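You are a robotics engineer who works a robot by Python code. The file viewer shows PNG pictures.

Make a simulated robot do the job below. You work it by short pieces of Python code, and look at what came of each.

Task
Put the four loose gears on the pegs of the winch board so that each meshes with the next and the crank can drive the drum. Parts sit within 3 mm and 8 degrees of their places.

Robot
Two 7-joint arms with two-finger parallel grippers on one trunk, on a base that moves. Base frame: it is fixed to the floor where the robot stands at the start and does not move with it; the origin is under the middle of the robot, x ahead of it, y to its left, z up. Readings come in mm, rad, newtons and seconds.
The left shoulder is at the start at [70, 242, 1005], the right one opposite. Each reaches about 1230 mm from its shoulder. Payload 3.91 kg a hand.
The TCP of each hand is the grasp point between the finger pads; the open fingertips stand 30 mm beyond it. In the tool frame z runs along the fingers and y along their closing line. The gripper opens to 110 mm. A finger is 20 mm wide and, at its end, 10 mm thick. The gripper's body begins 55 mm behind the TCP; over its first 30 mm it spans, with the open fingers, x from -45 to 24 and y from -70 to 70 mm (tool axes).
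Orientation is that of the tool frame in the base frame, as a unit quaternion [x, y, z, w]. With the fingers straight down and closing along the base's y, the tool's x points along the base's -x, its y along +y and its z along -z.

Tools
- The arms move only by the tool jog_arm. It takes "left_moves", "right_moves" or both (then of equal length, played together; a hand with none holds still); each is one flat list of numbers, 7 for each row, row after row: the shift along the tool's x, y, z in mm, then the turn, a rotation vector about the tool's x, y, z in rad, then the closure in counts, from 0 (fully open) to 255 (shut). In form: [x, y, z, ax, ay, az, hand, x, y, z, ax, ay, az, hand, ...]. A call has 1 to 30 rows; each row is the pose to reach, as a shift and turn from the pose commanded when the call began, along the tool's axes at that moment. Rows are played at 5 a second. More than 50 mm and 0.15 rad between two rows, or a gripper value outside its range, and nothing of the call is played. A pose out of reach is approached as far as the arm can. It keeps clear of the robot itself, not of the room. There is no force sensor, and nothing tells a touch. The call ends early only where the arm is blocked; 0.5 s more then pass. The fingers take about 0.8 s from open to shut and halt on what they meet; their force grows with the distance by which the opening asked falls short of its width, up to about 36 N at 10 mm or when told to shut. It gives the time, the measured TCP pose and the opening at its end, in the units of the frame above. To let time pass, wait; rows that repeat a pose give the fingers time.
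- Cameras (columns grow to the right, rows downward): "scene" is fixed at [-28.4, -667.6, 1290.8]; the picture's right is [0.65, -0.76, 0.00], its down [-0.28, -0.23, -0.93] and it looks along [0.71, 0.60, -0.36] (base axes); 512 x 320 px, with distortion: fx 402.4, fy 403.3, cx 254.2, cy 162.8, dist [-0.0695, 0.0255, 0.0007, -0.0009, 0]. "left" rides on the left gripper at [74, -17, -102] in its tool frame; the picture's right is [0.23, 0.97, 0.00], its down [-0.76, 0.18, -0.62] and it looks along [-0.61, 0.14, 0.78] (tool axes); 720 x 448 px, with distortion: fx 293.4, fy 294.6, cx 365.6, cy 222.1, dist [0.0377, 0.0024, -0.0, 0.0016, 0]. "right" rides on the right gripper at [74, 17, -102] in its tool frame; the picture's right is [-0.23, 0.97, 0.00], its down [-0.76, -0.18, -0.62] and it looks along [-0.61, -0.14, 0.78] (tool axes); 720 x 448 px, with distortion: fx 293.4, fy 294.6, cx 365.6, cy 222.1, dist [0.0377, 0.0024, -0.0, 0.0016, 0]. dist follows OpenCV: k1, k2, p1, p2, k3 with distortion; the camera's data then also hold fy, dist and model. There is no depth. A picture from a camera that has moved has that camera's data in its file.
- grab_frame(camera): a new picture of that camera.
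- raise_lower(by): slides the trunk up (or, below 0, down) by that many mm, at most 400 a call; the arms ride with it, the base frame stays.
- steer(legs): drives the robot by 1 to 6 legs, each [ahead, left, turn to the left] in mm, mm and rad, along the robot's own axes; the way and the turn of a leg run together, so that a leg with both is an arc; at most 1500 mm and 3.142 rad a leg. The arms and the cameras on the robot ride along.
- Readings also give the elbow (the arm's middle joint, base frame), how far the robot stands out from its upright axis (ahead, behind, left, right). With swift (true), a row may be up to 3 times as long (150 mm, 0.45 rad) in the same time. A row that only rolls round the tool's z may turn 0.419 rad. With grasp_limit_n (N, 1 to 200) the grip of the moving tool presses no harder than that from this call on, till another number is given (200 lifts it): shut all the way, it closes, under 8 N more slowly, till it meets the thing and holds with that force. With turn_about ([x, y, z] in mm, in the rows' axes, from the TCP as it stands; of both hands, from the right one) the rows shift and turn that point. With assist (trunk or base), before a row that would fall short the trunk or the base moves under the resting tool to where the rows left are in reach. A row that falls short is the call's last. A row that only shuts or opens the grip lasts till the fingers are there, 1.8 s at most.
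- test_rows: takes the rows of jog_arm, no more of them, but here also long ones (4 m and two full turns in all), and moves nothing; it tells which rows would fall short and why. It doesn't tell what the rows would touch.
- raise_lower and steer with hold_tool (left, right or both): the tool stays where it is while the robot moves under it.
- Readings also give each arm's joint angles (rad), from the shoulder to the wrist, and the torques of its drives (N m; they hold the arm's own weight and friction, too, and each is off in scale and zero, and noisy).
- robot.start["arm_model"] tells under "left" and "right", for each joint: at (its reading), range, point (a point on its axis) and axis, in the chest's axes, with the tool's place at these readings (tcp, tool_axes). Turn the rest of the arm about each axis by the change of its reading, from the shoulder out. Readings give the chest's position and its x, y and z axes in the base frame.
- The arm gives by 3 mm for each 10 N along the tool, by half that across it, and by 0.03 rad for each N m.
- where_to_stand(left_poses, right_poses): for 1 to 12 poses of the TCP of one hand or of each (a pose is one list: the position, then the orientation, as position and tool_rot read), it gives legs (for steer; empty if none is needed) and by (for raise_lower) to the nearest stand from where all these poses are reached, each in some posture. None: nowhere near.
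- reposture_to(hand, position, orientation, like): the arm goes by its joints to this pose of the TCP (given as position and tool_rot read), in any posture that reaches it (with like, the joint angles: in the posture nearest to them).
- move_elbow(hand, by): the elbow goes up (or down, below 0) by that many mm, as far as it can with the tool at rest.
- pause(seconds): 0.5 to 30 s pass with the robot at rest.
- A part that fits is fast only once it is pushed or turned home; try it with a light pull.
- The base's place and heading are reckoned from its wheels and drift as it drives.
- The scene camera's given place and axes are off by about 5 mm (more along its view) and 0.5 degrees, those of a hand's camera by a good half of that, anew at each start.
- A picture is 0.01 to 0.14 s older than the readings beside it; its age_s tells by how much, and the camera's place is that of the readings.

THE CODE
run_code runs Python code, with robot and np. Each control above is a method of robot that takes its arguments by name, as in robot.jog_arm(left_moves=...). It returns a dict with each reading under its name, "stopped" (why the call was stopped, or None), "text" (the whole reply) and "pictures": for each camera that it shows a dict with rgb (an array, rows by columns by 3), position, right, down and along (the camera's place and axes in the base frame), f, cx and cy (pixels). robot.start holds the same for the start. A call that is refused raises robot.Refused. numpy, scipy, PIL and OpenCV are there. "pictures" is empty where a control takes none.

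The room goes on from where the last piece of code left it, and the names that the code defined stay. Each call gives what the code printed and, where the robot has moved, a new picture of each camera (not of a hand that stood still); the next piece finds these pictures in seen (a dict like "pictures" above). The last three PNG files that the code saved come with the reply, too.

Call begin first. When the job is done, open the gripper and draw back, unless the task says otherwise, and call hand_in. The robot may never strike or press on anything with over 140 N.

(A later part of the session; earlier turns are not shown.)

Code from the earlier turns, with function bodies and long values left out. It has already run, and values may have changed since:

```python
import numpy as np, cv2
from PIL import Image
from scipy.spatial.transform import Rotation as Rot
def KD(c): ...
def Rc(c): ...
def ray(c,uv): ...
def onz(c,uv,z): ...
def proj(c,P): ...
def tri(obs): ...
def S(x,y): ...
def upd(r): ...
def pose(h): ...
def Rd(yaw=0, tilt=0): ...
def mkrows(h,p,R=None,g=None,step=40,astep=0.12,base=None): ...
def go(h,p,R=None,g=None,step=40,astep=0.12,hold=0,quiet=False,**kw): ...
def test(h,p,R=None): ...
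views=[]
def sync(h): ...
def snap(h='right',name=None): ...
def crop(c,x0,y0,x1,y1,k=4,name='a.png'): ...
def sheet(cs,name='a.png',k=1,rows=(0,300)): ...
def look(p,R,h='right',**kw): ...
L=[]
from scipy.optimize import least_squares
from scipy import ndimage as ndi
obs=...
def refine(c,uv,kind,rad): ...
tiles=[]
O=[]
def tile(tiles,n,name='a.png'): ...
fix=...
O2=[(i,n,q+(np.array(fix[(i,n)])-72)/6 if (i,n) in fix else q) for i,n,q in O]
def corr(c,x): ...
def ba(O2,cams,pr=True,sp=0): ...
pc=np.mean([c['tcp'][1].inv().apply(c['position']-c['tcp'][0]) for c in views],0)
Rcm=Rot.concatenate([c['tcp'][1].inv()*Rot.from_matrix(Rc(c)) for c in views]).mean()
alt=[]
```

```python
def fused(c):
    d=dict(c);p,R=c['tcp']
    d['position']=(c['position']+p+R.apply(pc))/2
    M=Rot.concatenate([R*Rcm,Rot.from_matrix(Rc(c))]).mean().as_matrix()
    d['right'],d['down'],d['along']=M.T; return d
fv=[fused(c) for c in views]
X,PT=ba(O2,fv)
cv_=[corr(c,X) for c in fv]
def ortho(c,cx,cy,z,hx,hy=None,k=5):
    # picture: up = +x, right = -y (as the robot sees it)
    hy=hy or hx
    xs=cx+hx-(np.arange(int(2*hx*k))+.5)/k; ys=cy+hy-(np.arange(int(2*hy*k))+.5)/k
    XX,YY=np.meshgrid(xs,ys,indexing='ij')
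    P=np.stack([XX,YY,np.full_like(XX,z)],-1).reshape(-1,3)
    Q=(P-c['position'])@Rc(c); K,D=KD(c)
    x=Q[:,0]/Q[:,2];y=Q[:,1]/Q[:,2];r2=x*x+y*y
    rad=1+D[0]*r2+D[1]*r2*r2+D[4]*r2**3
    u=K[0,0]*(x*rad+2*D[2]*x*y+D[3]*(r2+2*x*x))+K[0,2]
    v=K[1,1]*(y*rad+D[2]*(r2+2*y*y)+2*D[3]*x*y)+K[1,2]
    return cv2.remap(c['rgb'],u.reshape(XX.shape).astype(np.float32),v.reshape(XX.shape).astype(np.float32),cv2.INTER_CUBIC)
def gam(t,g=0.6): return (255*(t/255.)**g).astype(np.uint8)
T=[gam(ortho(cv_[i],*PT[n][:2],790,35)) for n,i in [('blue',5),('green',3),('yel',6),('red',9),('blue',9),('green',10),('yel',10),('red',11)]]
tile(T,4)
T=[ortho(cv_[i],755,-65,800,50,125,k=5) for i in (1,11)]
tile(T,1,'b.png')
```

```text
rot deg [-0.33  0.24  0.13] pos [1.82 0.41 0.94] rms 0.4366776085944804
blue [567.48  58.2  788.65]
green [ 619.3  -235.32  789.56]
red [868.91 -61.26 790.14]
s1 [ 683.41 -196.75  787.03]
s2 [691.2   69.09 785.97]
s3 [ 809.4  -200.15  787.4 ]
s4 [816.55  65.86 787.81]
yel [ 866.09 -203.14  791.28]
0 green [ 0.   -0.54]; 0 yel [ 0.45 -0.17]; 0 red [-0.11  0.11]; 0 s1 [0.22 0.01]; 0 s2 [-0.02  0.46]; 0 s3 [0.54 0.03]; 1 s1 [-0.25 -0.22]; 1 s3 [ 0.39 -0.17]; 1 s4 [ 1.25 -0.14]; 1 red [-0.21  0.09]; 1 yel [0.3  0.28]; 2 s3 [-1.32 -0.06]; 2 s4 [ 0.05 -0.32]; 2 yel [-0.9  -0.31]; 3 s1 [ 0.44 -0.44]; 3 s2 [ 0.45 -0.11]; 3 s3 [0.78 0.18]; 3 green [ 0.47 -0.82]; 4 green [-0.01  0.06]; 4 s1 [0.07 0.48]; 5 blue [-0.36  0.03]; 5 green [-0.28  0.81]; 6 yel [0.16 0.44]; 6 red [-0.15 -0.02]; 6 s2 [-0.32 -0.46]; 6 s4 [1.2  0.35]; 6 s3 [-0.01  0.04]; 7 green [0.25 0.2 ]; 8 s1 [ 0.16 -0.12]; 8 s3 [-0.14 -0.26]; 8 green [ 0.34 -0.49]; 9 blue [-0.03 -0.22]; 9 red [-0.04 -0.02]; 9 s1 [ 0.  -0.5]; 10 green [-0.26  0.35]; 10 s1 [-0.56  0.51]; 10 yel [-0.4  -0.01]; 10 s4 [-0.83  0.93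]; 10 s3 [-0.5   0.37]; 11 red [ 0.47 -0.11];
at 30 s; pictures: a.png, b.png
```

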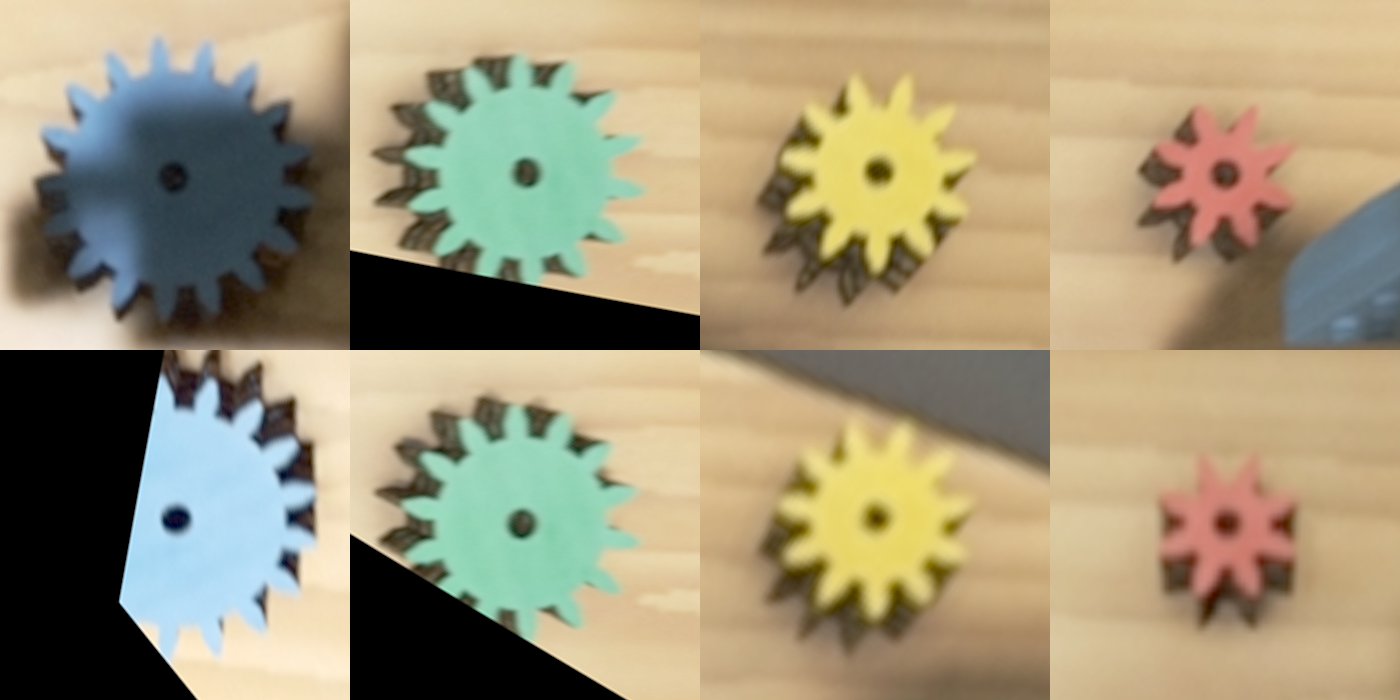

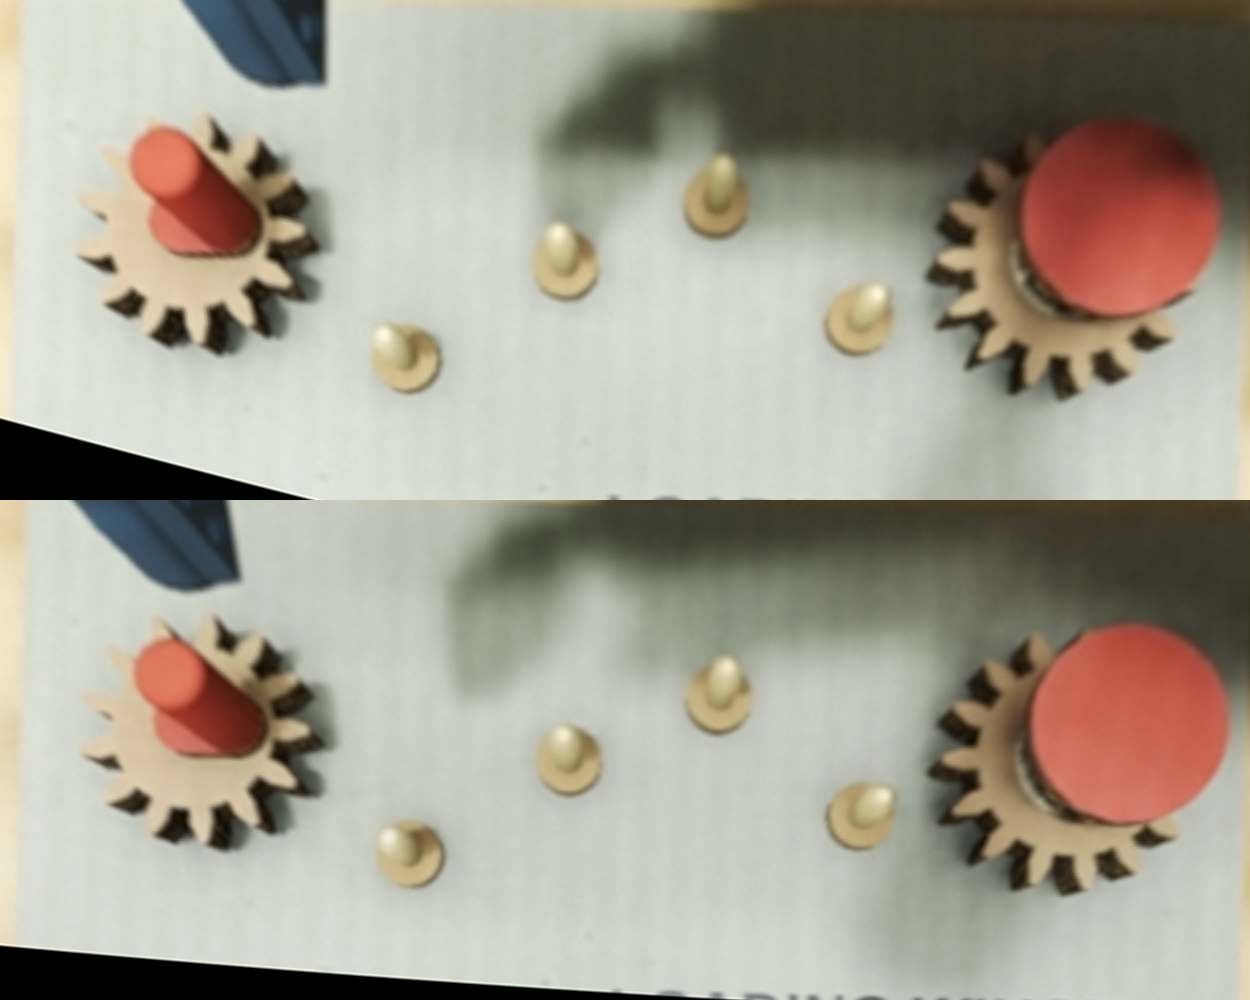

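```python
def o2w(px,py,cx=755,cy=-65,hx=50,hy=125,k=5,z=800): return np.array([cx+hx-(px[1] if py is None else py)/k, cy+hy-(px[0] if py is None else px)/k,z])
PEG=np.array([onz(cv_[1],proj(cv_[1],o2w(*p)),788.5) for p in [(407,358),(566,266),(717,204),(859,320)]])
print(PEG,np.linalg.norm(np.diff(PEG,axis=0),axis=1))
def chroma(c):
    im=c['rgb'].astype(float); return (im[...,0]-im[...,2])/(im.sum(2)+20)
def pegprof(sh):
    rc_,zc,rp,zt,L=sh
    zs=np.r_[787,zc,np.linspace(zc+.01,zt-L,14),zt-L+L*np.sin(np.linspace(0.15,np.pi/2,10))]
    rs=np.r_[rc_,rc_,np.full(14,rp),rp*np.cos(np.linspace(0.15,np.pi/2,10))]
    return zs,rs
def pegdata(c,P):
    a=proj(c,[P[0],P[1],788]);b=proj(c,[P[0],P[1],812])
    dep=(np.r_[P[:2],790]-c['position'])@c['along']; m=293/dep*11
    x0,y0=np.floor(np.minimum(a,b)-m).astype(int);x1,y1=np.ceil(np.maximum(a,b)+m).astype(int)
    if x0<0 or y0<0 or x1>719: return None
    yy,xx=np.mgrid[y0:y1,x0:x1]; uv=np.c_[xx.ravel(),yy.ravel()].astype(float)
    return dict(uv=uv,d=ray(c,uv),F=chroma(c)[y0:y1,x0:x1].ravel(),o=c['position'],box=(x0,y0,x1,y1),px=dep/293)
def pegres(D,xy,sh):
    zs,rs=pegprof(sh)
    t=(zs[None]-D['o'][2])/D['d'][:,2:3]
    sd=(np.hypot(D['o'][0]+t*D['d'][:,0:1]-xy[0],D['o'][1]+t*D['d'][:,1:2]-xy[1])-rs).min(1)
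    m=1/(1+np.exp(np.clip(sd/(0.6*D['px']),-30,30)))
    w=D.setdefault('w',None)
    A=np.c_[m,np.ones_like(m)]; co=np.linalg.lstsq(A,D['F'],rcond=None)[0]
    return (A@co-D['F'])/np.std(D['F'])
use={1:[0,1,2,3],3:[0,1,2],6:[0,1,2,3],7:[0,1,2],8:[1,2,3],9:[0,1,2],10:[1,2,3],11:[0,1,2,3],2:[2],0:[0,1,2,3]}
DD=[(i,j,pegdata(cv_[i],PEG[j])) for i in use for j in use[i]]
DD=[d for d in DD if d[2]]
f=lambda x: np.concatenate([pegres(D,x[2*j:2*j+2],x[8:]) for i,j,D in DD])
r=least_squares(f,np.r_[PEG[:,:2].ravel(),7,789,3,812,8],x_scale=1,diff_step=None,max_nfev=25)
PG=r.x[:8].reshape(4,2);SH=r.x[8:]
print(PG,SH,np.linalg.norm(np.diff(PG,axis=0),axis=1))
tiles=[]
for i,j,D in DD:
    q=least_squares(lambda x:pegres(D,x,SH),PG[j]).x; print(i,j,q-PG[j],end='; ')
    c=cv_[i];a=proj(c,[*PG[j],798]);k=5
    t=cv2.warpAffine(c['rgb'],np.array([[k,0,100-k*a[0]],[0,k,100-k*a[1]]]),(200,200),flags=cv2.INTER_CUBIC)
    th=np.linspace(0,6.28,24)
    for p in list(proj(c,np.c_[q[0]+SH[0]*np.cos(th),q[1]+SH[0]*np.sin(th),0*th+SH[1]]))+[proj(c,[*q,SH[3]])]:
        cv2.circle(t,tuple(np.round((p-a)*k+100).astype(int)),1,(255,0,255),-1)
    tiles.append(t)
tile(tiles,7)
```

```text
[[ 736.04  -19.05  788.5 ]
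 [ 755.35  -52.41  788.5 ]
 [ 768.36  -84.1   788.5 ]
 [ 744.02 -113.9   788.5 ]] [38.55 34.26 38.48]
[[ 735.22  -20.15]
 [ 754.42  -52.89]
 [ 767.44  -83.94]
 [ 742.97 -113.36]] [  6.11 795.64   2.49 813.05   8.45] [37.96 33.67 38.27]
1 0 [-0.06  0.25]; 1 1 [0.19 0.12]; 1 2 [ 0.34 -0.19]; 1 3 [-0.11 -0.01]; 3 0 [ 0.42 -0.01]; 3 1 [ 0.56 -0.4 ]; 3 2 [ 0.55 -0.5 ]; 6 0 [0.09 0.6 ]; 6 1 [0.71 0.54]; 6 2 [0.83 0.02]; 6 3 [ 0.45 -0.15]; 7 0 [-0.25  0.3 ]; 7 1 [-0.51  0.04]; 7 2 [ 0.23 -1.08]; 8 2 [-0.66  0.05]; 8 3 [-0.72 -0.18]; 9 0 [-0.49 -0.44]; 9 1 [-0.52 -1.38]; 9 2 [-0.32 -1.75]; 10 1 [-0.1   1.22]; 10 2 [-0.09  0.99]; 10 3 [-0.34  0.97]; 11 0 [ 0.28 -0.68]; 11 1 [ 0.26 -0.67]; 11 2 [ 0.41 -0.53]; 11 3 [ 0.33 -0.59]; 2 2 [0.01 1.37]; 0 0 [0.24 0.23]; 0 1 [0.28 0.06]; 0 2 [0.22 0.06]; 0 3 [ 0.24 -0.1 ];
at 30 s; pictures: a.png
```

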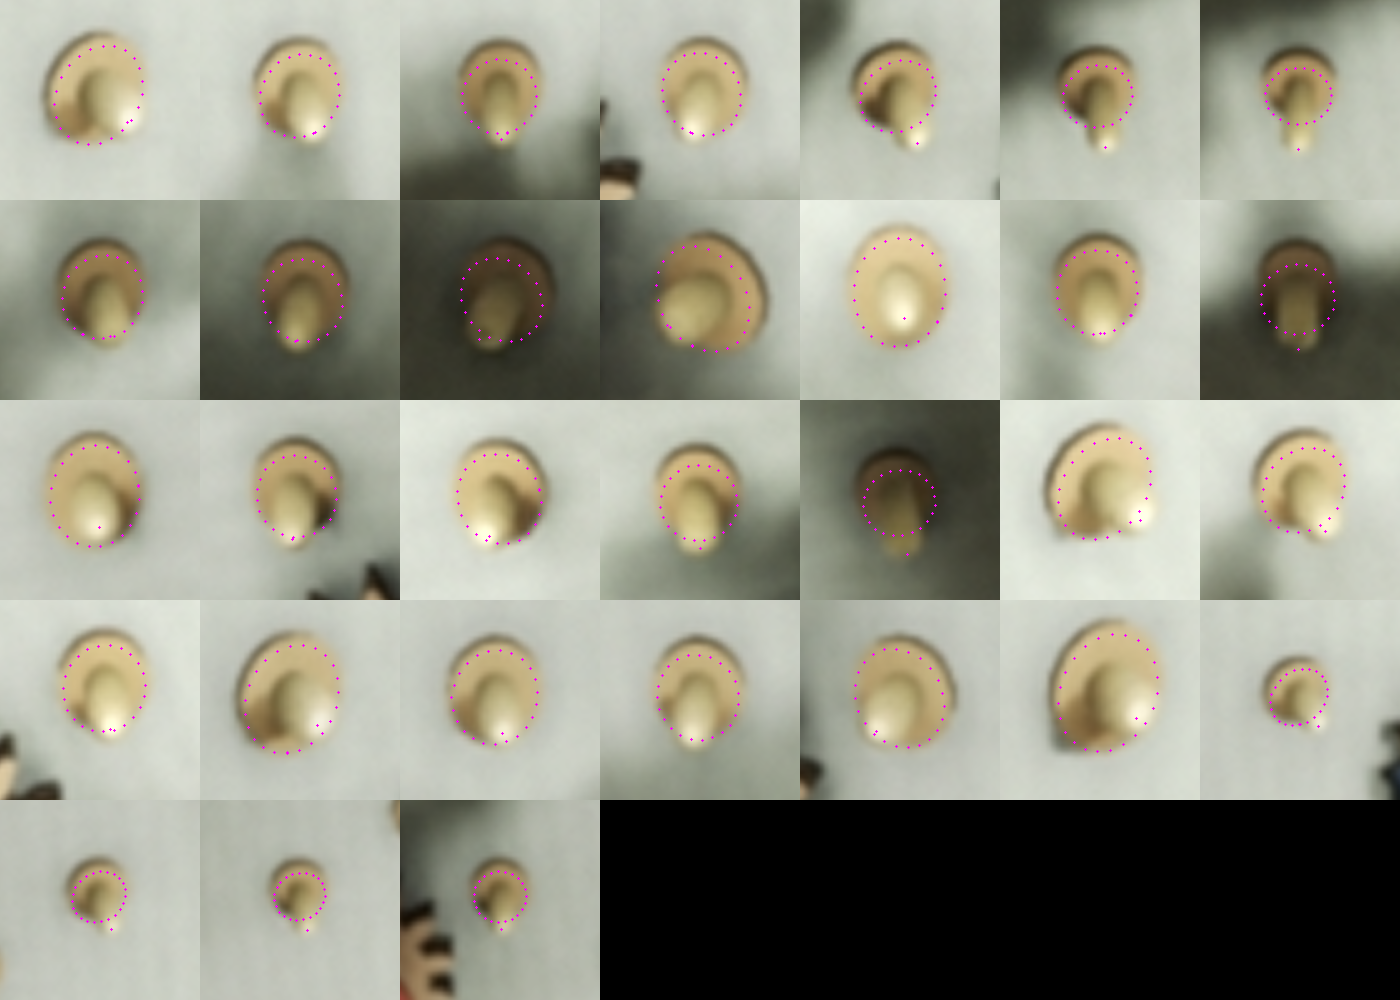

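```python
sync('right');go('right',[690,-70,930],Rd(0,-30))
L=[look([690,-70,860],Rd(0,-30))]
crop(L[0],100,60,640,280,3)
```

```text
right at [687.4 -69.4 930.3] err [-2.6  0.6  0.3] rot err deg [ 0.02 -0.38  0.36] w 109.8
right at [690.3 -71.3 861.2] err [ 0.3 -1.3  1.2] rot err deg [0.44 0.2  0.12] w 109.8
at 33 s; pictures: scene, right, a.png
```

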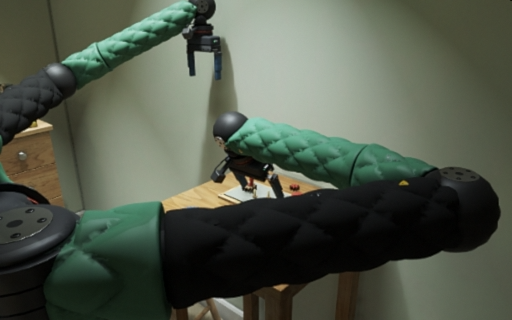

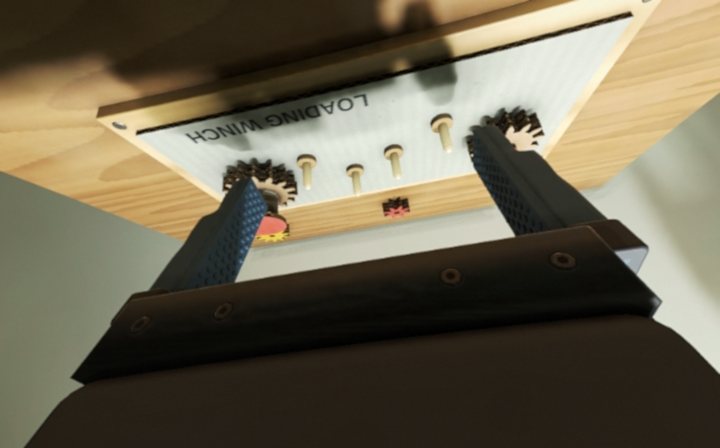

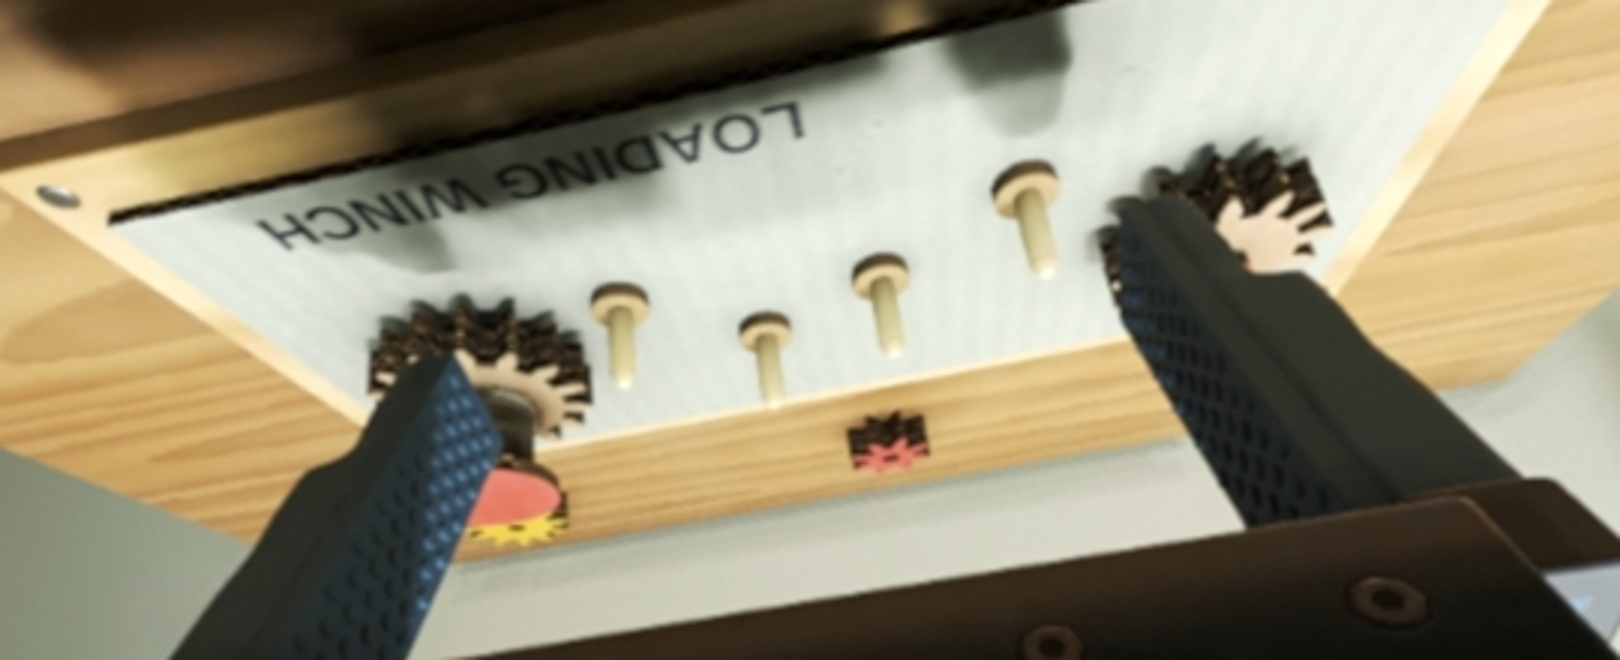

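```python
def C(c): return corr(fused(c),X)
c=C(views[12])
def Z(px,py): return np.array([100+(px+.5)/3-.5,60+(py+.5)/3-.5])
def height(c,uv,xy):
    d=ray(c,uv);o=c['position'];t=((np.array(xy)-o[:2])@d[:2])/(d[:2]@d[:2]);P=o+t*d
    return P[2],P[:2]-xy
for j,(tip,top,bot) in enumerate([((1047,279),(1026,190),(1022,160)),((896,357),(881,277),(878,254)),((774,408),(765,332),(764,312)),((625,390),(620,306),(619,283))]):
    u=PG[j]-c['position'][:2];u/=np.linalg.norm(u)
    print(j,height(c,Z(*tip),PG[j]),height(c,Z(*top),PG[j]),height(c,Z(*bot),PG[j]-6.5*u))
P=onz(c,Z(1334,226),805);print(P,height(c,Z(1308,163),P[:2]))
P=onz(c,Z(929,447),790);print(P,height(c,Z(926,418),P[:2]))
c=cv_[6];P=onz(c,proj(c,o2w(876-700,272,*PT['yel'][:2],35,35,5,790)),790);print(height(c,proj(c,o2w(847-700,305,*PT['yel'][:2],35,35,5,790)),P[:2]))
c=cv_[10];P=onz(c,proj(c,o2w(400-350,502-350,*PT['green'][:2],35,35,5,790)),790);print(height(c,proj(c,o2w(373-350,492-350,*PT['green'][:2],35,35,5,790)),P[:2]))
crop(views[12],420,90,560,170,9)
```

```text
0 (np.float64(815.4954791955422), array([-0.11,  0.54])) (np.float64(793.4058692886939), array([-0.22,  1.06])) (np.float64(790.9699004309955), array([-0.37,  1.74]))
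1 (np.float64(815.0425061850949), array([-0.  ,  0.95])) (np.float64(793.3008273729852), array([-0.  ,  0.95])) (np.float64(791.4701284551608), array([-0. ,  1.2]))
2 (np.float64(814.7041811140783), array([0.08, 0.49])) (np.float64(792.9307718153698), array([0.11, 0.65])) (np.float64(791.2586720261029), array([0.16, 1.  ]))
3 (np.float64(815.4411774039264), array([0.26, 0.71])) (np.float64(793.1786597622353), array([0.25, 0.69])) (np.float64(791.4372419636446), array([0.27, 0.74]))
[756.14  44.37 805.  ] (np.float64(787.9063744575553), array([-0.04,  0.07]))
[867.9  -46.29 790.  ] (np.float64(778.690546971611), array([-0.02,  0.94]))
(np.float64(779.893460738662), array([0.24, 0.3 ]))
(np.float64(779.6254048285041), array([-0.29,  0.13]))
at 33 s; pictures: a.png
```

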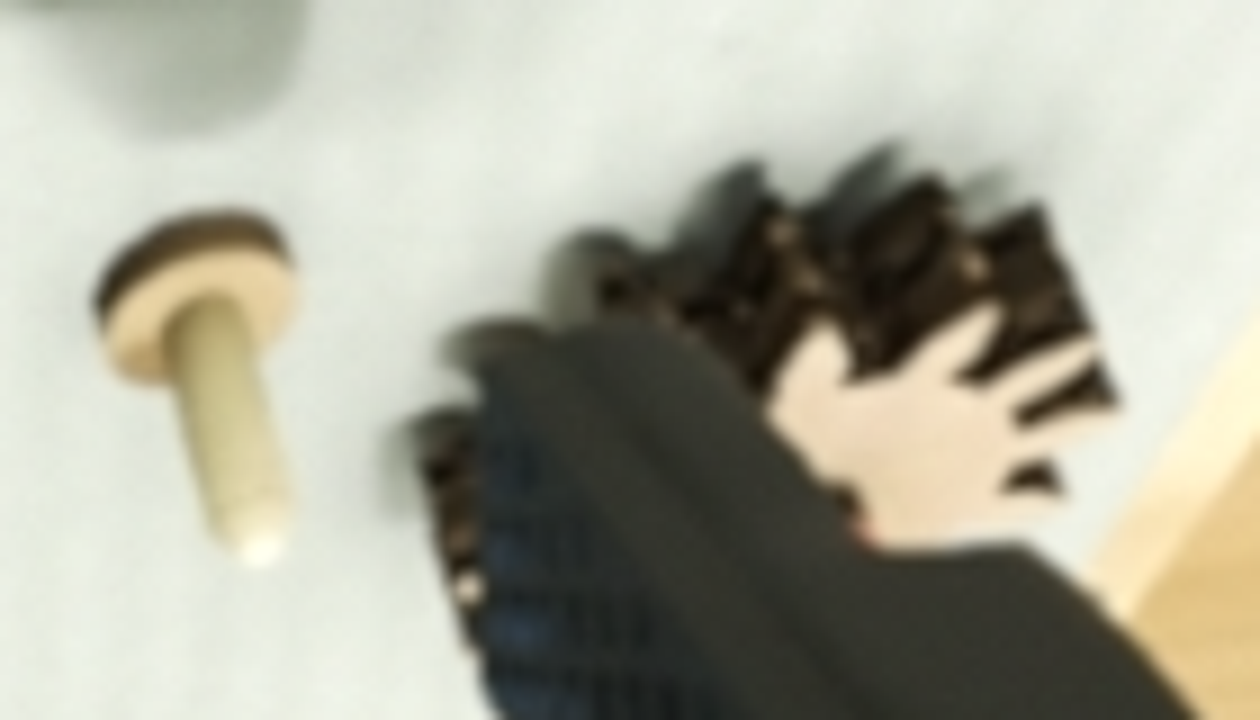

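```python
NT=dict(blue=17,green=14,yel=11,red=8,crank=14,drum=16)
def gsd(x,y,N,ph,Rp=None):
    # approx signed distance to the gear outline
    Rp=1.5*N
    r=np.hypot(x,y);a=(np.arctan2(y,x)-ph+np.pi/N)%(2*np.pi/N)-np.pi/N
    u=r*np.cos(a)-Rp;v=np.abs(r*np.sin(a))
    hw=np.interp(u,[-6,-3,-1,0.5,2,3,5],[2.1,2.1,2.0,1.7,1.1,0.55,0])
    return np.minimum(r-(Rp-3.75),np.maximum(v-hw,u-3))
def feat(c,n):
    im=c['rgb'].astype(float);R,G,B=im[...,0],im[...,1],im[...,2]
    if n=='blue':return (B-R)/(im.sum(2)+150)
    if n=='green':return (G-R)/(im.sum(2)+150)
    if n=='yel':return (G-B)/(im.sum(2)+150)
    if n=='red':return (R-G)/(im.sum(2)+150)
    return (R-B)/(im.sum(2)*.3+250)
def gdata(c,n,xy,z,excl=None):
    N=NT[n];Rp=1.5*N;th=np.linspace(0,6.28,40)
    uv=proj(c,np.c_[xy[0]+(Rp+6)*np.cos(th),xy[1]+(Rp+6)*np.sin(th),0*th+z])
    x0,y0=np.maximum(uv.min(0).astype(int),0);x1,y1=np.minimum(uv.max(0).astype(int)+1,[720,448])
    yy,xx=np.mgrid[y0:y1,x0:x1];uv=np.c_[xx.ravel(),yy.ravel()].astype(float)
    P=onz(c,uv,z);r=np.hypot(*(P[:,:2]-xy[:2]).T)
    m=(r<Rp+5.5)&(r>Rp-6.5)
    im=c['rgb'].astype(float)
    if n in('crank','drum'):
        red=ndi.binary_dilation((im[...,0]-im[...,1])/(im.sum(2)+20)>.17,iterations=3)
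        m&=~red[y0:y1,x0:x1].ravel()
    if excl is not None: m&=~excl[y0:y1,x0:x1].ravel()
    dep=(np.r_[xy[:2],z]-c['position'])@c['along']
    return dict(d=ray(c,uv[m]),o=c['position'],F=feat(c,n)[y0:y1,x0:x1].ravel()[m],px=dep/293,N=N)
def gres(D,x,y,z,ph):
    t=(z-D['o'][2])/D['d'][:,2];px=D['o'][0]+t*D['d'][:,0]-x;py=D['o'][1]+t*D['d'][:,1]-y
    m=1/(1+np.exp(np.clip(gsd(px,py,D['N'],ph)/(0.6*D['px']),-30,30)))
    A=np.c_[m,m*px/20,m*py/20,np.ones_like(m),px/20,py/20];co=np.linalg.lstsq(A,D['F'],rcond=None)[0]
    return (A@co-D['F'])/np.std(D['F'])
def gfit(cs,n,xy,z,freez=False,excl=None,it=2):
    N=NT[n];xy=np.array(xy[:2],float)
    for _ in range(it):
        Ds=[gdata(c,n,xy,z,excl) for c in cs]
        f=lambda p:np.concatenate([gres(D,p[0],p[1],p[3] if freez else z,p[2]/20) for D in Ds])
        best=None
        for ph in np.arange(4)*np.pi/2/N:
            r=least_squares(f,np.r_[xy,ph*20,[z] if freez else []],max_nfev=30)
            if best is None or r.cost<best.cost:best=r
        xy=best.x[:2]
        if freez:z=best.x[3]
    return dict(n=n,xy=xy,z=z,ph=np.degrees(best.x[2]/20)%(360/N),rms=np.sqrt(np.mean(best.fun**2)))
def outline(N,ph):
    Rp=1.5*N;pts=[]
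    us=[-3.9,-1,0.5,2,3];hw=[2.1,2,1.7,1.1,.55]
    for k in range(N):
        a=np.radians(ph)+2*np.pi*k/N
        for u,v in list(zip(us,[-h for h in hw]))+list(zip(us[::-1],hw[::-1])):
            pts.append([(Rp+u)*np.cos(a)-v*np.sin(a),(Rp+u)*np.sin(a)+v*np.cos(a)])
    return np.array(pts)
def gshow(c,g,k=5,h=35,ga=.7):
    t=gam(ortho(c,*g['xy'],g['z'],h,k=k),ga);o=outline(NT[g['n']],g['ph'])
    cv2.polylines(t,[np.round(np.c_[(h-o[:,1])*k-.5,(h-o[:,0])*k-.5]*16).astype(np.int32)],True,(255,0,255),1,cv2.LINE_AA,4)
    return t
def gs(g):return f"{g['n']} xy {g['xy']} z {g['z']:.2f} ph {g['ph']:.1f} rms {g['rms']:.2f}"
cv_=[C(c) for c in views]
G={};T=[]
for n,xy,z,ids in [('crank',(757,21),803,[1,6,9,11]),('drum',(753,-152),803,[1,8,10,11]),('blue',PT['blue'],790,[5,9]),('green',PT['green'],790,[3,4,7,10]),('yel',PT['yel'],790,[1,2,6,10]),('red',PT['red'],790,[1,6,9,11])]:
    G[n]=g=gfit([cv_[i] for i in ids],n,xy,z,True);print(gs(g))
    for i in ids:
        q=gfit([cv_[i]],n,g['xy'],g['z'],it=1);print('   ',i,gs(q))
    T+=[gshow(cv_[i],g) for i in ids[:2]]
tile(T,4)
```

```text
crank xy [757.87  21.25] z 805.97 ph 10.4 rms 0.52
    1 crank xy [755.1   20.71] z 805.97 ph 15.8 rms 0.55
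    6 crank xy [759.    21.07] z 805.97 ph 7.7 rms 0.53
    9 crank xy [757.7   21.31] z 805.97 ph 10.6 rms 0.34
    11 crank xy [755.72  19.98] z 805.97 ph 15.5 rms 0.53
drum xy [ 751.62 -152.5 ] z 807.24 ph 1.6 rms 0.46
    1 drum xy [ 751.58 -152.27] z 807.24 ph 2.4 rms 0.44
    8 drum xy [ 751.65 -152.28] z 807.24 ph 1.7 rms 0.37
    10 drum xy [ 751.51 -151.5 ] z 807.24 ph 2.6 rms 0.46
    11 drum xy [ 751.67 -153.21] z 807.24 ph 0.8 rms 0.43
blue xy [567.35  58.15] z 788.21 ph 6.8 rms 0.45
    5 blue xy [567.34  58.37] z 788.21 ph 6.8 rms 0.40
    9 blue xy [567.44  57.66] z 788.21 ph 5.9 rms 0.48
green xy [ 619.39 -235.3 ] z 789.29 ph 3.7 rms 0.39
    3 green xy [ 619.63 -235.81] z 789.29 ph 3.6 rms 0.34
    4 green xy [ 619.12 -235.32] z 789.29 ph 3.7 rms 0.37
    7 green xy [ 619.21 -234.86] z 789.29 ph 3.6 rms 0.47
    10 green xy [ 619.46 -234.84] z 789.29 ph 3.5 rms 0.35
yel xy [ 865.41 -202.49] z 791.30 ph 16.0 rms 0.52
    1 yel xy [ 864.63 -202.5 ] z 791.30 ph 16.5 rms 0.49
    2 yel xy [ 866.23 -202.23] z 791.30 ph 16.1 rms 0.39
    6 yel xy [ 864.71 -202.7 ] z 791.30 ph 16.5 rms 0.49
    10 yel xy [ 863.96 -201.54] z 791.30 ph 16.4 rms 0.59
red xy [869.26 -61.64] z 788.47 ph 22.1 rms 0.46
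    1 red xy [868.74 -61.38] z 788.47 ph 22.1 rms 0.54
    6 red xy [869.18 -61.41] z 788.47 ph 22.6 rms 0.51
    9 red xy [869.35 -61.68] z 788.47 ph 21.9 rms 0.35
    11 red xy [869.09 -62.03] z 788.47 ph 22.4 rms 0.51
at 33 s; pictures: a.png
```

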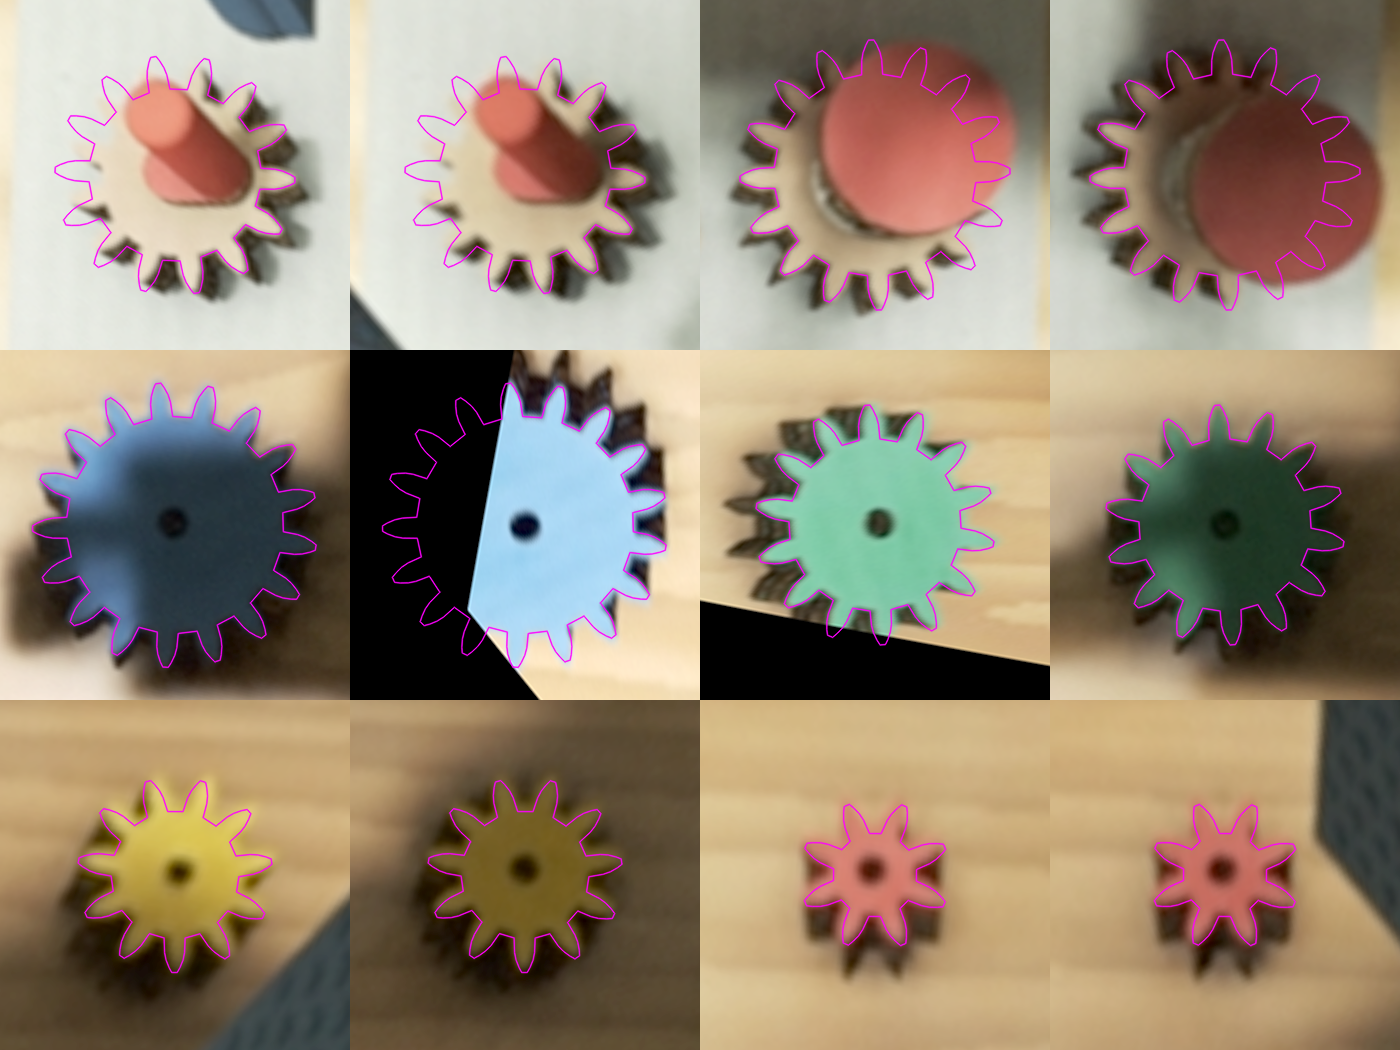

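```python
T=[]
for N in (15,16):
    NT['drum']=N
    g=gfit([cv_[i] for i in [1,2,6,8,10,11]],'drum',(751.6,-152),804,True);print(N,gs(g),np.linalg.norm(g['xy']-PG[3]))
    T+=[gshow(cv_[i],g) for i in (2,6,8,10)]
T+=[gshow(cv_[i],G['crank']) for i in (7,9,11,0)]
tile(T,4)
```

```text
15 drum xy [ 750.56 -150.43] z 807.98 ph 17.8 rms 0.39 37.8296300615191
16 drum xy [ 751.73 -152.17] z 807.50 ph 2.0 rms 0.44 39.784429774063476
at 33 s; pictures: a.png
```

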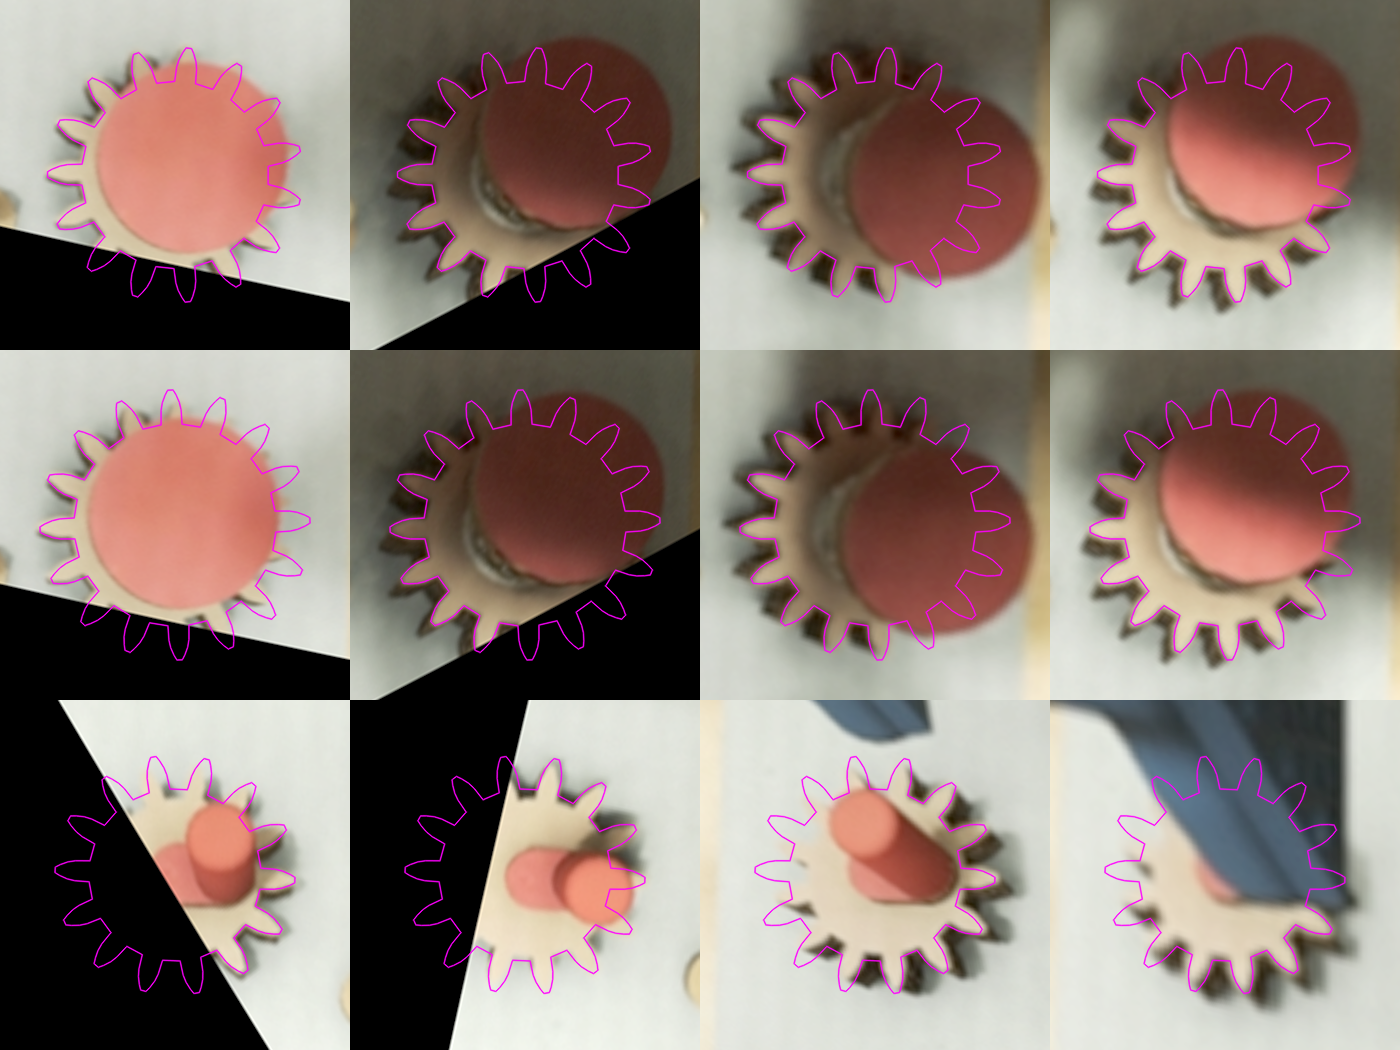

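```python
sync('right');go('right',[690,-70,930],Rd(0,-30),quiet=True)
L=[]
for p,R in [([760,-150,915],Rd(50,0)),([770,-170,915],Rd(0,0)),([760,-170,915],Rd(-90,0)),([750,-70,915],Rd(-90,0)),([750,0,915],Rd(-90,0)),([775,10,915],Rd(0,0))]:
    t=test('right',p,R);print(t)
    L.append(look(p,R))
sheet(L)
print(len(views))
```

```text
every row is in reach
right at [ 758.9 -149.7  914.4] err [-1.1  0.3 -0.6] rot err deg [-0.46  0.17  0.31] w 109.8
every row is in reach
right at [ 769.9 -169.6  915. ] err [-0.1  0.4  0. ] rot err deg [ 0.11  0.11 -0.57] w 109.8
every row is in reach
right at [ 760.5 -171.9  915.8] err [ 0.5 -1.9  0.8] rot err deg [-0.08 -0.08  0.32] w 109.8
every row is in reach
right at [750.1 -66.8 916.5] err [0.1 3.2 1.5] rot err deg [ 0.    0.   -0.16] w 109.8
every row is in reach
right at [750.2  -1.6 915.6] err [ 0.2 -1.6  0.6] rot err deg [ 0.    0.   -0.16] w 109.8
every row is in reach
right at [774.   11.1 914.1] err [-1.   1.1 -0.9] rot err deg [ 0.34 -0.11  0.57] w 109.8
19
at 49 s; pictures: scene, right, a.png
```

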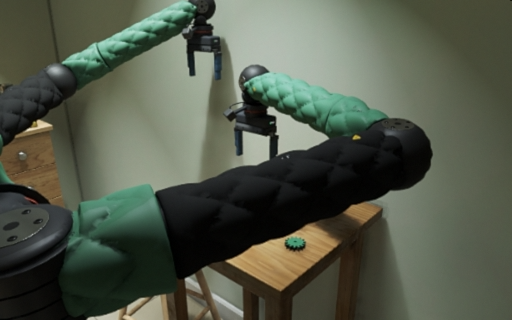

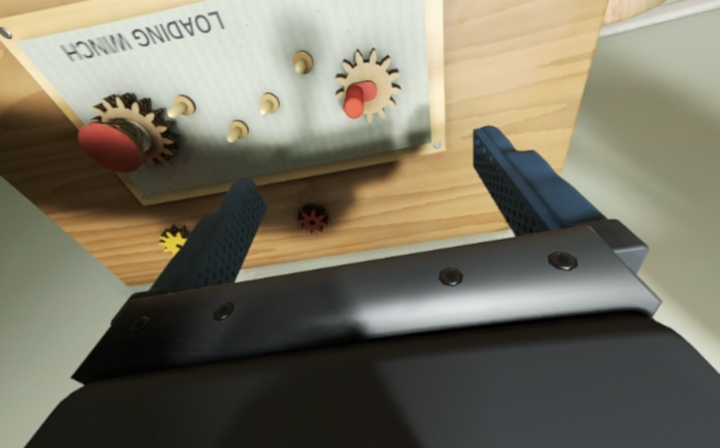

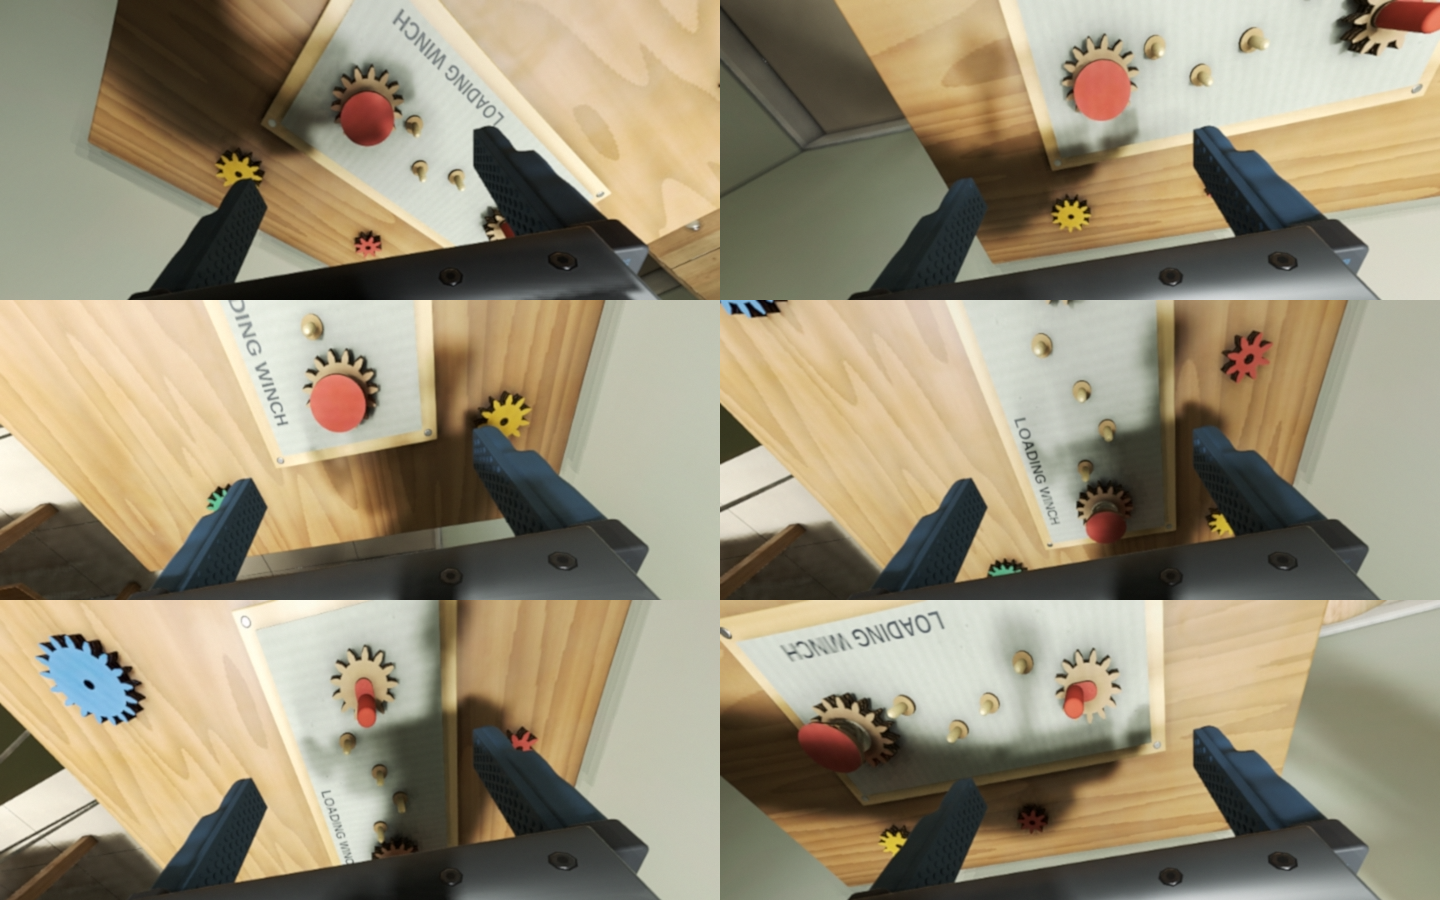

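```python
def pegprof(sh=None):
    zs=np.r_[790.5,791.7,793,np.linspace(793.1,811,14),np.linspace(811.5,815,6)]
    rs=np.r_[6.6,6.6,6.6,np.full(14,2.8),np.linspace(2.6,0.6,6)]
    return zs,rs
hand=np.zeros((448,720),np.uint8)
cv2.fillPoly(hand,[np.array([(0,448),(0,380),(120,290),(195,212),(240,172),(262,178),(275,210),(245,272),(505,230),(466,170),(468,120),(500,118),(545,148),(620,210),(720,230),(720,448)])],1)
hand=hand>0
def vis(c,P,m=8,mask=None):
    mask=hand if mask is None else mask
    if (np.array(P)-c['position'])@c['along']<30: return False
    u,v=np.round(proj(c,P)).astype(int)
    return m<=u<720-m and m<=v<448-m and not mask[v-m:v+m,u-m:u+m].any()
def hp(t):
    g=np.log(t.astype(np.float32).mean(2)+12); return g-cv2.GaussianBlur(g,(0,0),9)
TP={}
c=cv_[1]
for n,uv in dict(t1=(372,25),t2=(330,33),t3=(290,44),t4=(252,54)).items():
    P=onz(c,uv,790.5);TP[n]=(P,hp(ortho(c,P[0],P[1],790.5,16,k=4))[24:-24,24:-24])
def tmatch(c,n):
    P,t=TP[n];im=hp(ortho(c,P[0],P[1],790.5,16,k=4));r=cv2.matchTemplate(im,t,cv2.TM_CCOEFF_NORMED)
    i,j=np.unravel_index(r.argmax(),r.shape)
    if min(i,j)<1 or max(i,j)>=r.shape[0]-1: return None,0
    di=(r[i-1,j]-r[i+1,j])/2/(r[i-1,j]-2*r[i,j]+r[i+1,j]);dj=(r[i,j-1]-r[i,j+1])/2/(r[i,j-1]-2*r[i,j]+r[i,j+1])
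    return P-np.array([i+di-24,j+dj-24,0])/4,r.max()
cv_=[C(c) for c in views]
O3=[o for o in O2 if o[1][0]=='s']
for i,c in enumerate(cv_):
    for n in TP:
        if vis(c,TP[n][0],12):
            P,q=tmatch(c,n)
            if q>.72: O3.append((i,n,proj(c,P)))
    for j in range(4):
        if vis(c,[*PG[j],793],13) and vis(c,[*PG[j],812],5):
            D=pegdata(c,PG[j])
            if D is None: continue
            r=least_squares(lambda x:pegres(D,x,None),PG[j]);rms=np.sqrt(np.mean(r.fun**2))
            if rms<.45:O3.append((i,f'p{j}',proj(c,[*r.x,794])))
    for n in ['blue','green','yel','red']:
        g=G[n];Rt=1.5*NT[n]+3
        if all(vis(c,[g['xy'][0]+Rt*a,g['xy'][1]+Rt*b,789.5],2) for a,b in[(1,0),(-1,0),(0,1),(0,-1)]):
            q=gfit([c],n,g['xy'],789.5,it=1)
            if q['rms']<.56:O3.append((i,n,proj(c,[*q['xy'],789.5])))
def ba2(O,cams,X0):
    names=sorted({n for _,n,_ in O});ids=sorted({o[0] for o in O})
    P0=np.array([tri([(corr(cams[i],X0),q) for i,m,q in O if m==n])[0] for n in names])
    nP=len(names)*3
    by={i:([names.index(n) for k,n,q in O if k==i],np.array([q for k,n,q in O if k==i]),np.array([.6 if n[0]=='s' else .35 for k,n,q in O if k==i])) for i in ids}
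    def f(x):
        P=x[6:6+nP].reshape(-1,3);E=x[6+nP:].reshape(-1,6)*[.001,.001,.001,1,1,1];r=[]
        for i,e in zip(ids,E):
            a,q,sg=by[i];r.append(((proj(corr(cams[i],x[:6]*[.001,.001,.001,1,1,1]+e),P[a])-q)/sg[:,None]).ravel())
        return np.r_[np.concatenate(r),(E/[.0012,.0012,.0012,.5,.5,.5]).ravel(),x[:3]/6,x[3:6]/3]
    r=least_squares(f,np.r_[X0*[1e3,1e3,1e3,1,1,1],P0.ravel(),np.zeros(6*len(ids))],loss='soft_l1',f_scale=2,max_nfev=25)
    Xn=r.x[:6]*[.001,.001,.001,1,1,1];E=r.x[6+nP:].reshape(-1,6)*[.001,.001,.001,1,1,1]
    print('rms',np.sqrt(np.mean(r.fun[:2*len(O)]**2)),len(O),np.degrees(Xn[:3]),Xn[3:],'E sd',np.degrees(E.std(0)[:3]),E.std(0)[3:])
    sd=np.sqrt(np.diag(np.linalg.inv(r.jac.T@r.jac)));print('sd X',sd[:6])
    M=dict(zip(names,r.x[6:6+nP].reshape(-1,3)))
    for k,n in enumerate(names):print(n,M[n],sd[6+3*k:9+3*k],sum(o[1]==n for o in O))
    return Xn,M,dict(zip(ids,E))
fv=[fused(c) for c in views]
X,MAP,E=ba2(O3,fv,X)
cv_=[corr(c,X+E.get(i,0)) for i,c in enumerate(fv)]
PG=np.array([MAP[f'p{j}'][:2] for j in range(4)]);print(np.linalg.norm(np.diff(PG,axis=0),axis=1))
T=[]
for N in (14,15,16):
    NT['drum']=N
    g=gfit([cv_[i] for i in [1,2,8,10,11,13,14,15,18]],'drum',(751.6,-152),805,True);print(N,gs(g),np.linalg.norm(g['xy']-PG[3]))
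    if N==15:G['drum']=g;T+=[gshow(cv_[i],g) for i in (2,13,14,15)]
NT['drum']=15
G['crank']=g=gfit([cv_[i] for i in [6,9,17,18]],'crank',(757.8,21.2),805,True);print(gs(g),np.linalg.norm(g['xy']-PG[0]))
T+=[gshow(cv_[i],g) for i in (6,9,17,18)]
tile(T,4)
```

```text
rms 0.49138309055529567 130 [-0.22  0.28  0.06] [1.66 0.9  0.59] E sd [0.03 0.03 0.02] [0.34 0.33 0.25]
sd X [1.68 1.95 1.75 0.52 0.87 0.95]
blue [567.45  58.42 788.66] [0.54 0.47 1.33] 2
green [ 619.33 -235.35  789.38] [0.42 0.45 1.33] 4
p0 [734.39 -19.92 795.03] [0.26 0.26 1.17] 11
p1 [753.64 -52.61 794.92] [0.24 0.24 1.17] 12
p2 [766.57 -83.68 795.28] [0.23 0.23 1.16] 15
p3 [ 742.34 -113.04  794.77] [0.24 0.23 1.21] 7
red [869.19 -61.18 787.77] [0.51 0.37 1.32] 6
s1 [ 683.33 -196.81  787.28] [0.35 0.43 1.29] 7
s2 [690.39  69.14 787.04] [0.63 1.24 2.63] 3
s3 [ 809.44 -200.42  787.11] [0.67 0.72 1.67] 7
s4 [816.2   65.64 787.5 ] [0.92 1.13 2.  ] 4
t1 [702.34 -69.66 791.47] [0.25 0.25 1.14] 10
t2 [700.1  -98.89 791.51] [0.25 0.24 1.14] 12
t3 [ 700.02 -128.25  791.59] [0.25 0.25 1.14] 13
t4 [ 699.89 -157.09  791.68] [0.26 0.27 1.15] 12
yel [ 867.05 -204.02  788.43] [1.19 0.75 1.93] 5
[37.94 33.65 38.07]
14 drum xy [ 748.93 -150.07] z 806.20 ph 8.7 rms 0.47 37.6122879489683
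15 drum xy [ 750.58 -151.21] z 806.40 ph 17.9 rms 0.36 39.04523783580105
16 drum xy [ 752.05 -152.59] z 806.48 ph 2.9 rms 0.46 40.717676040817736
crank xy [757.06  21.93] z 805.68 ph 10.7 rms 0.51 47.58891500047547
at 49 s; pictures: a.png
```

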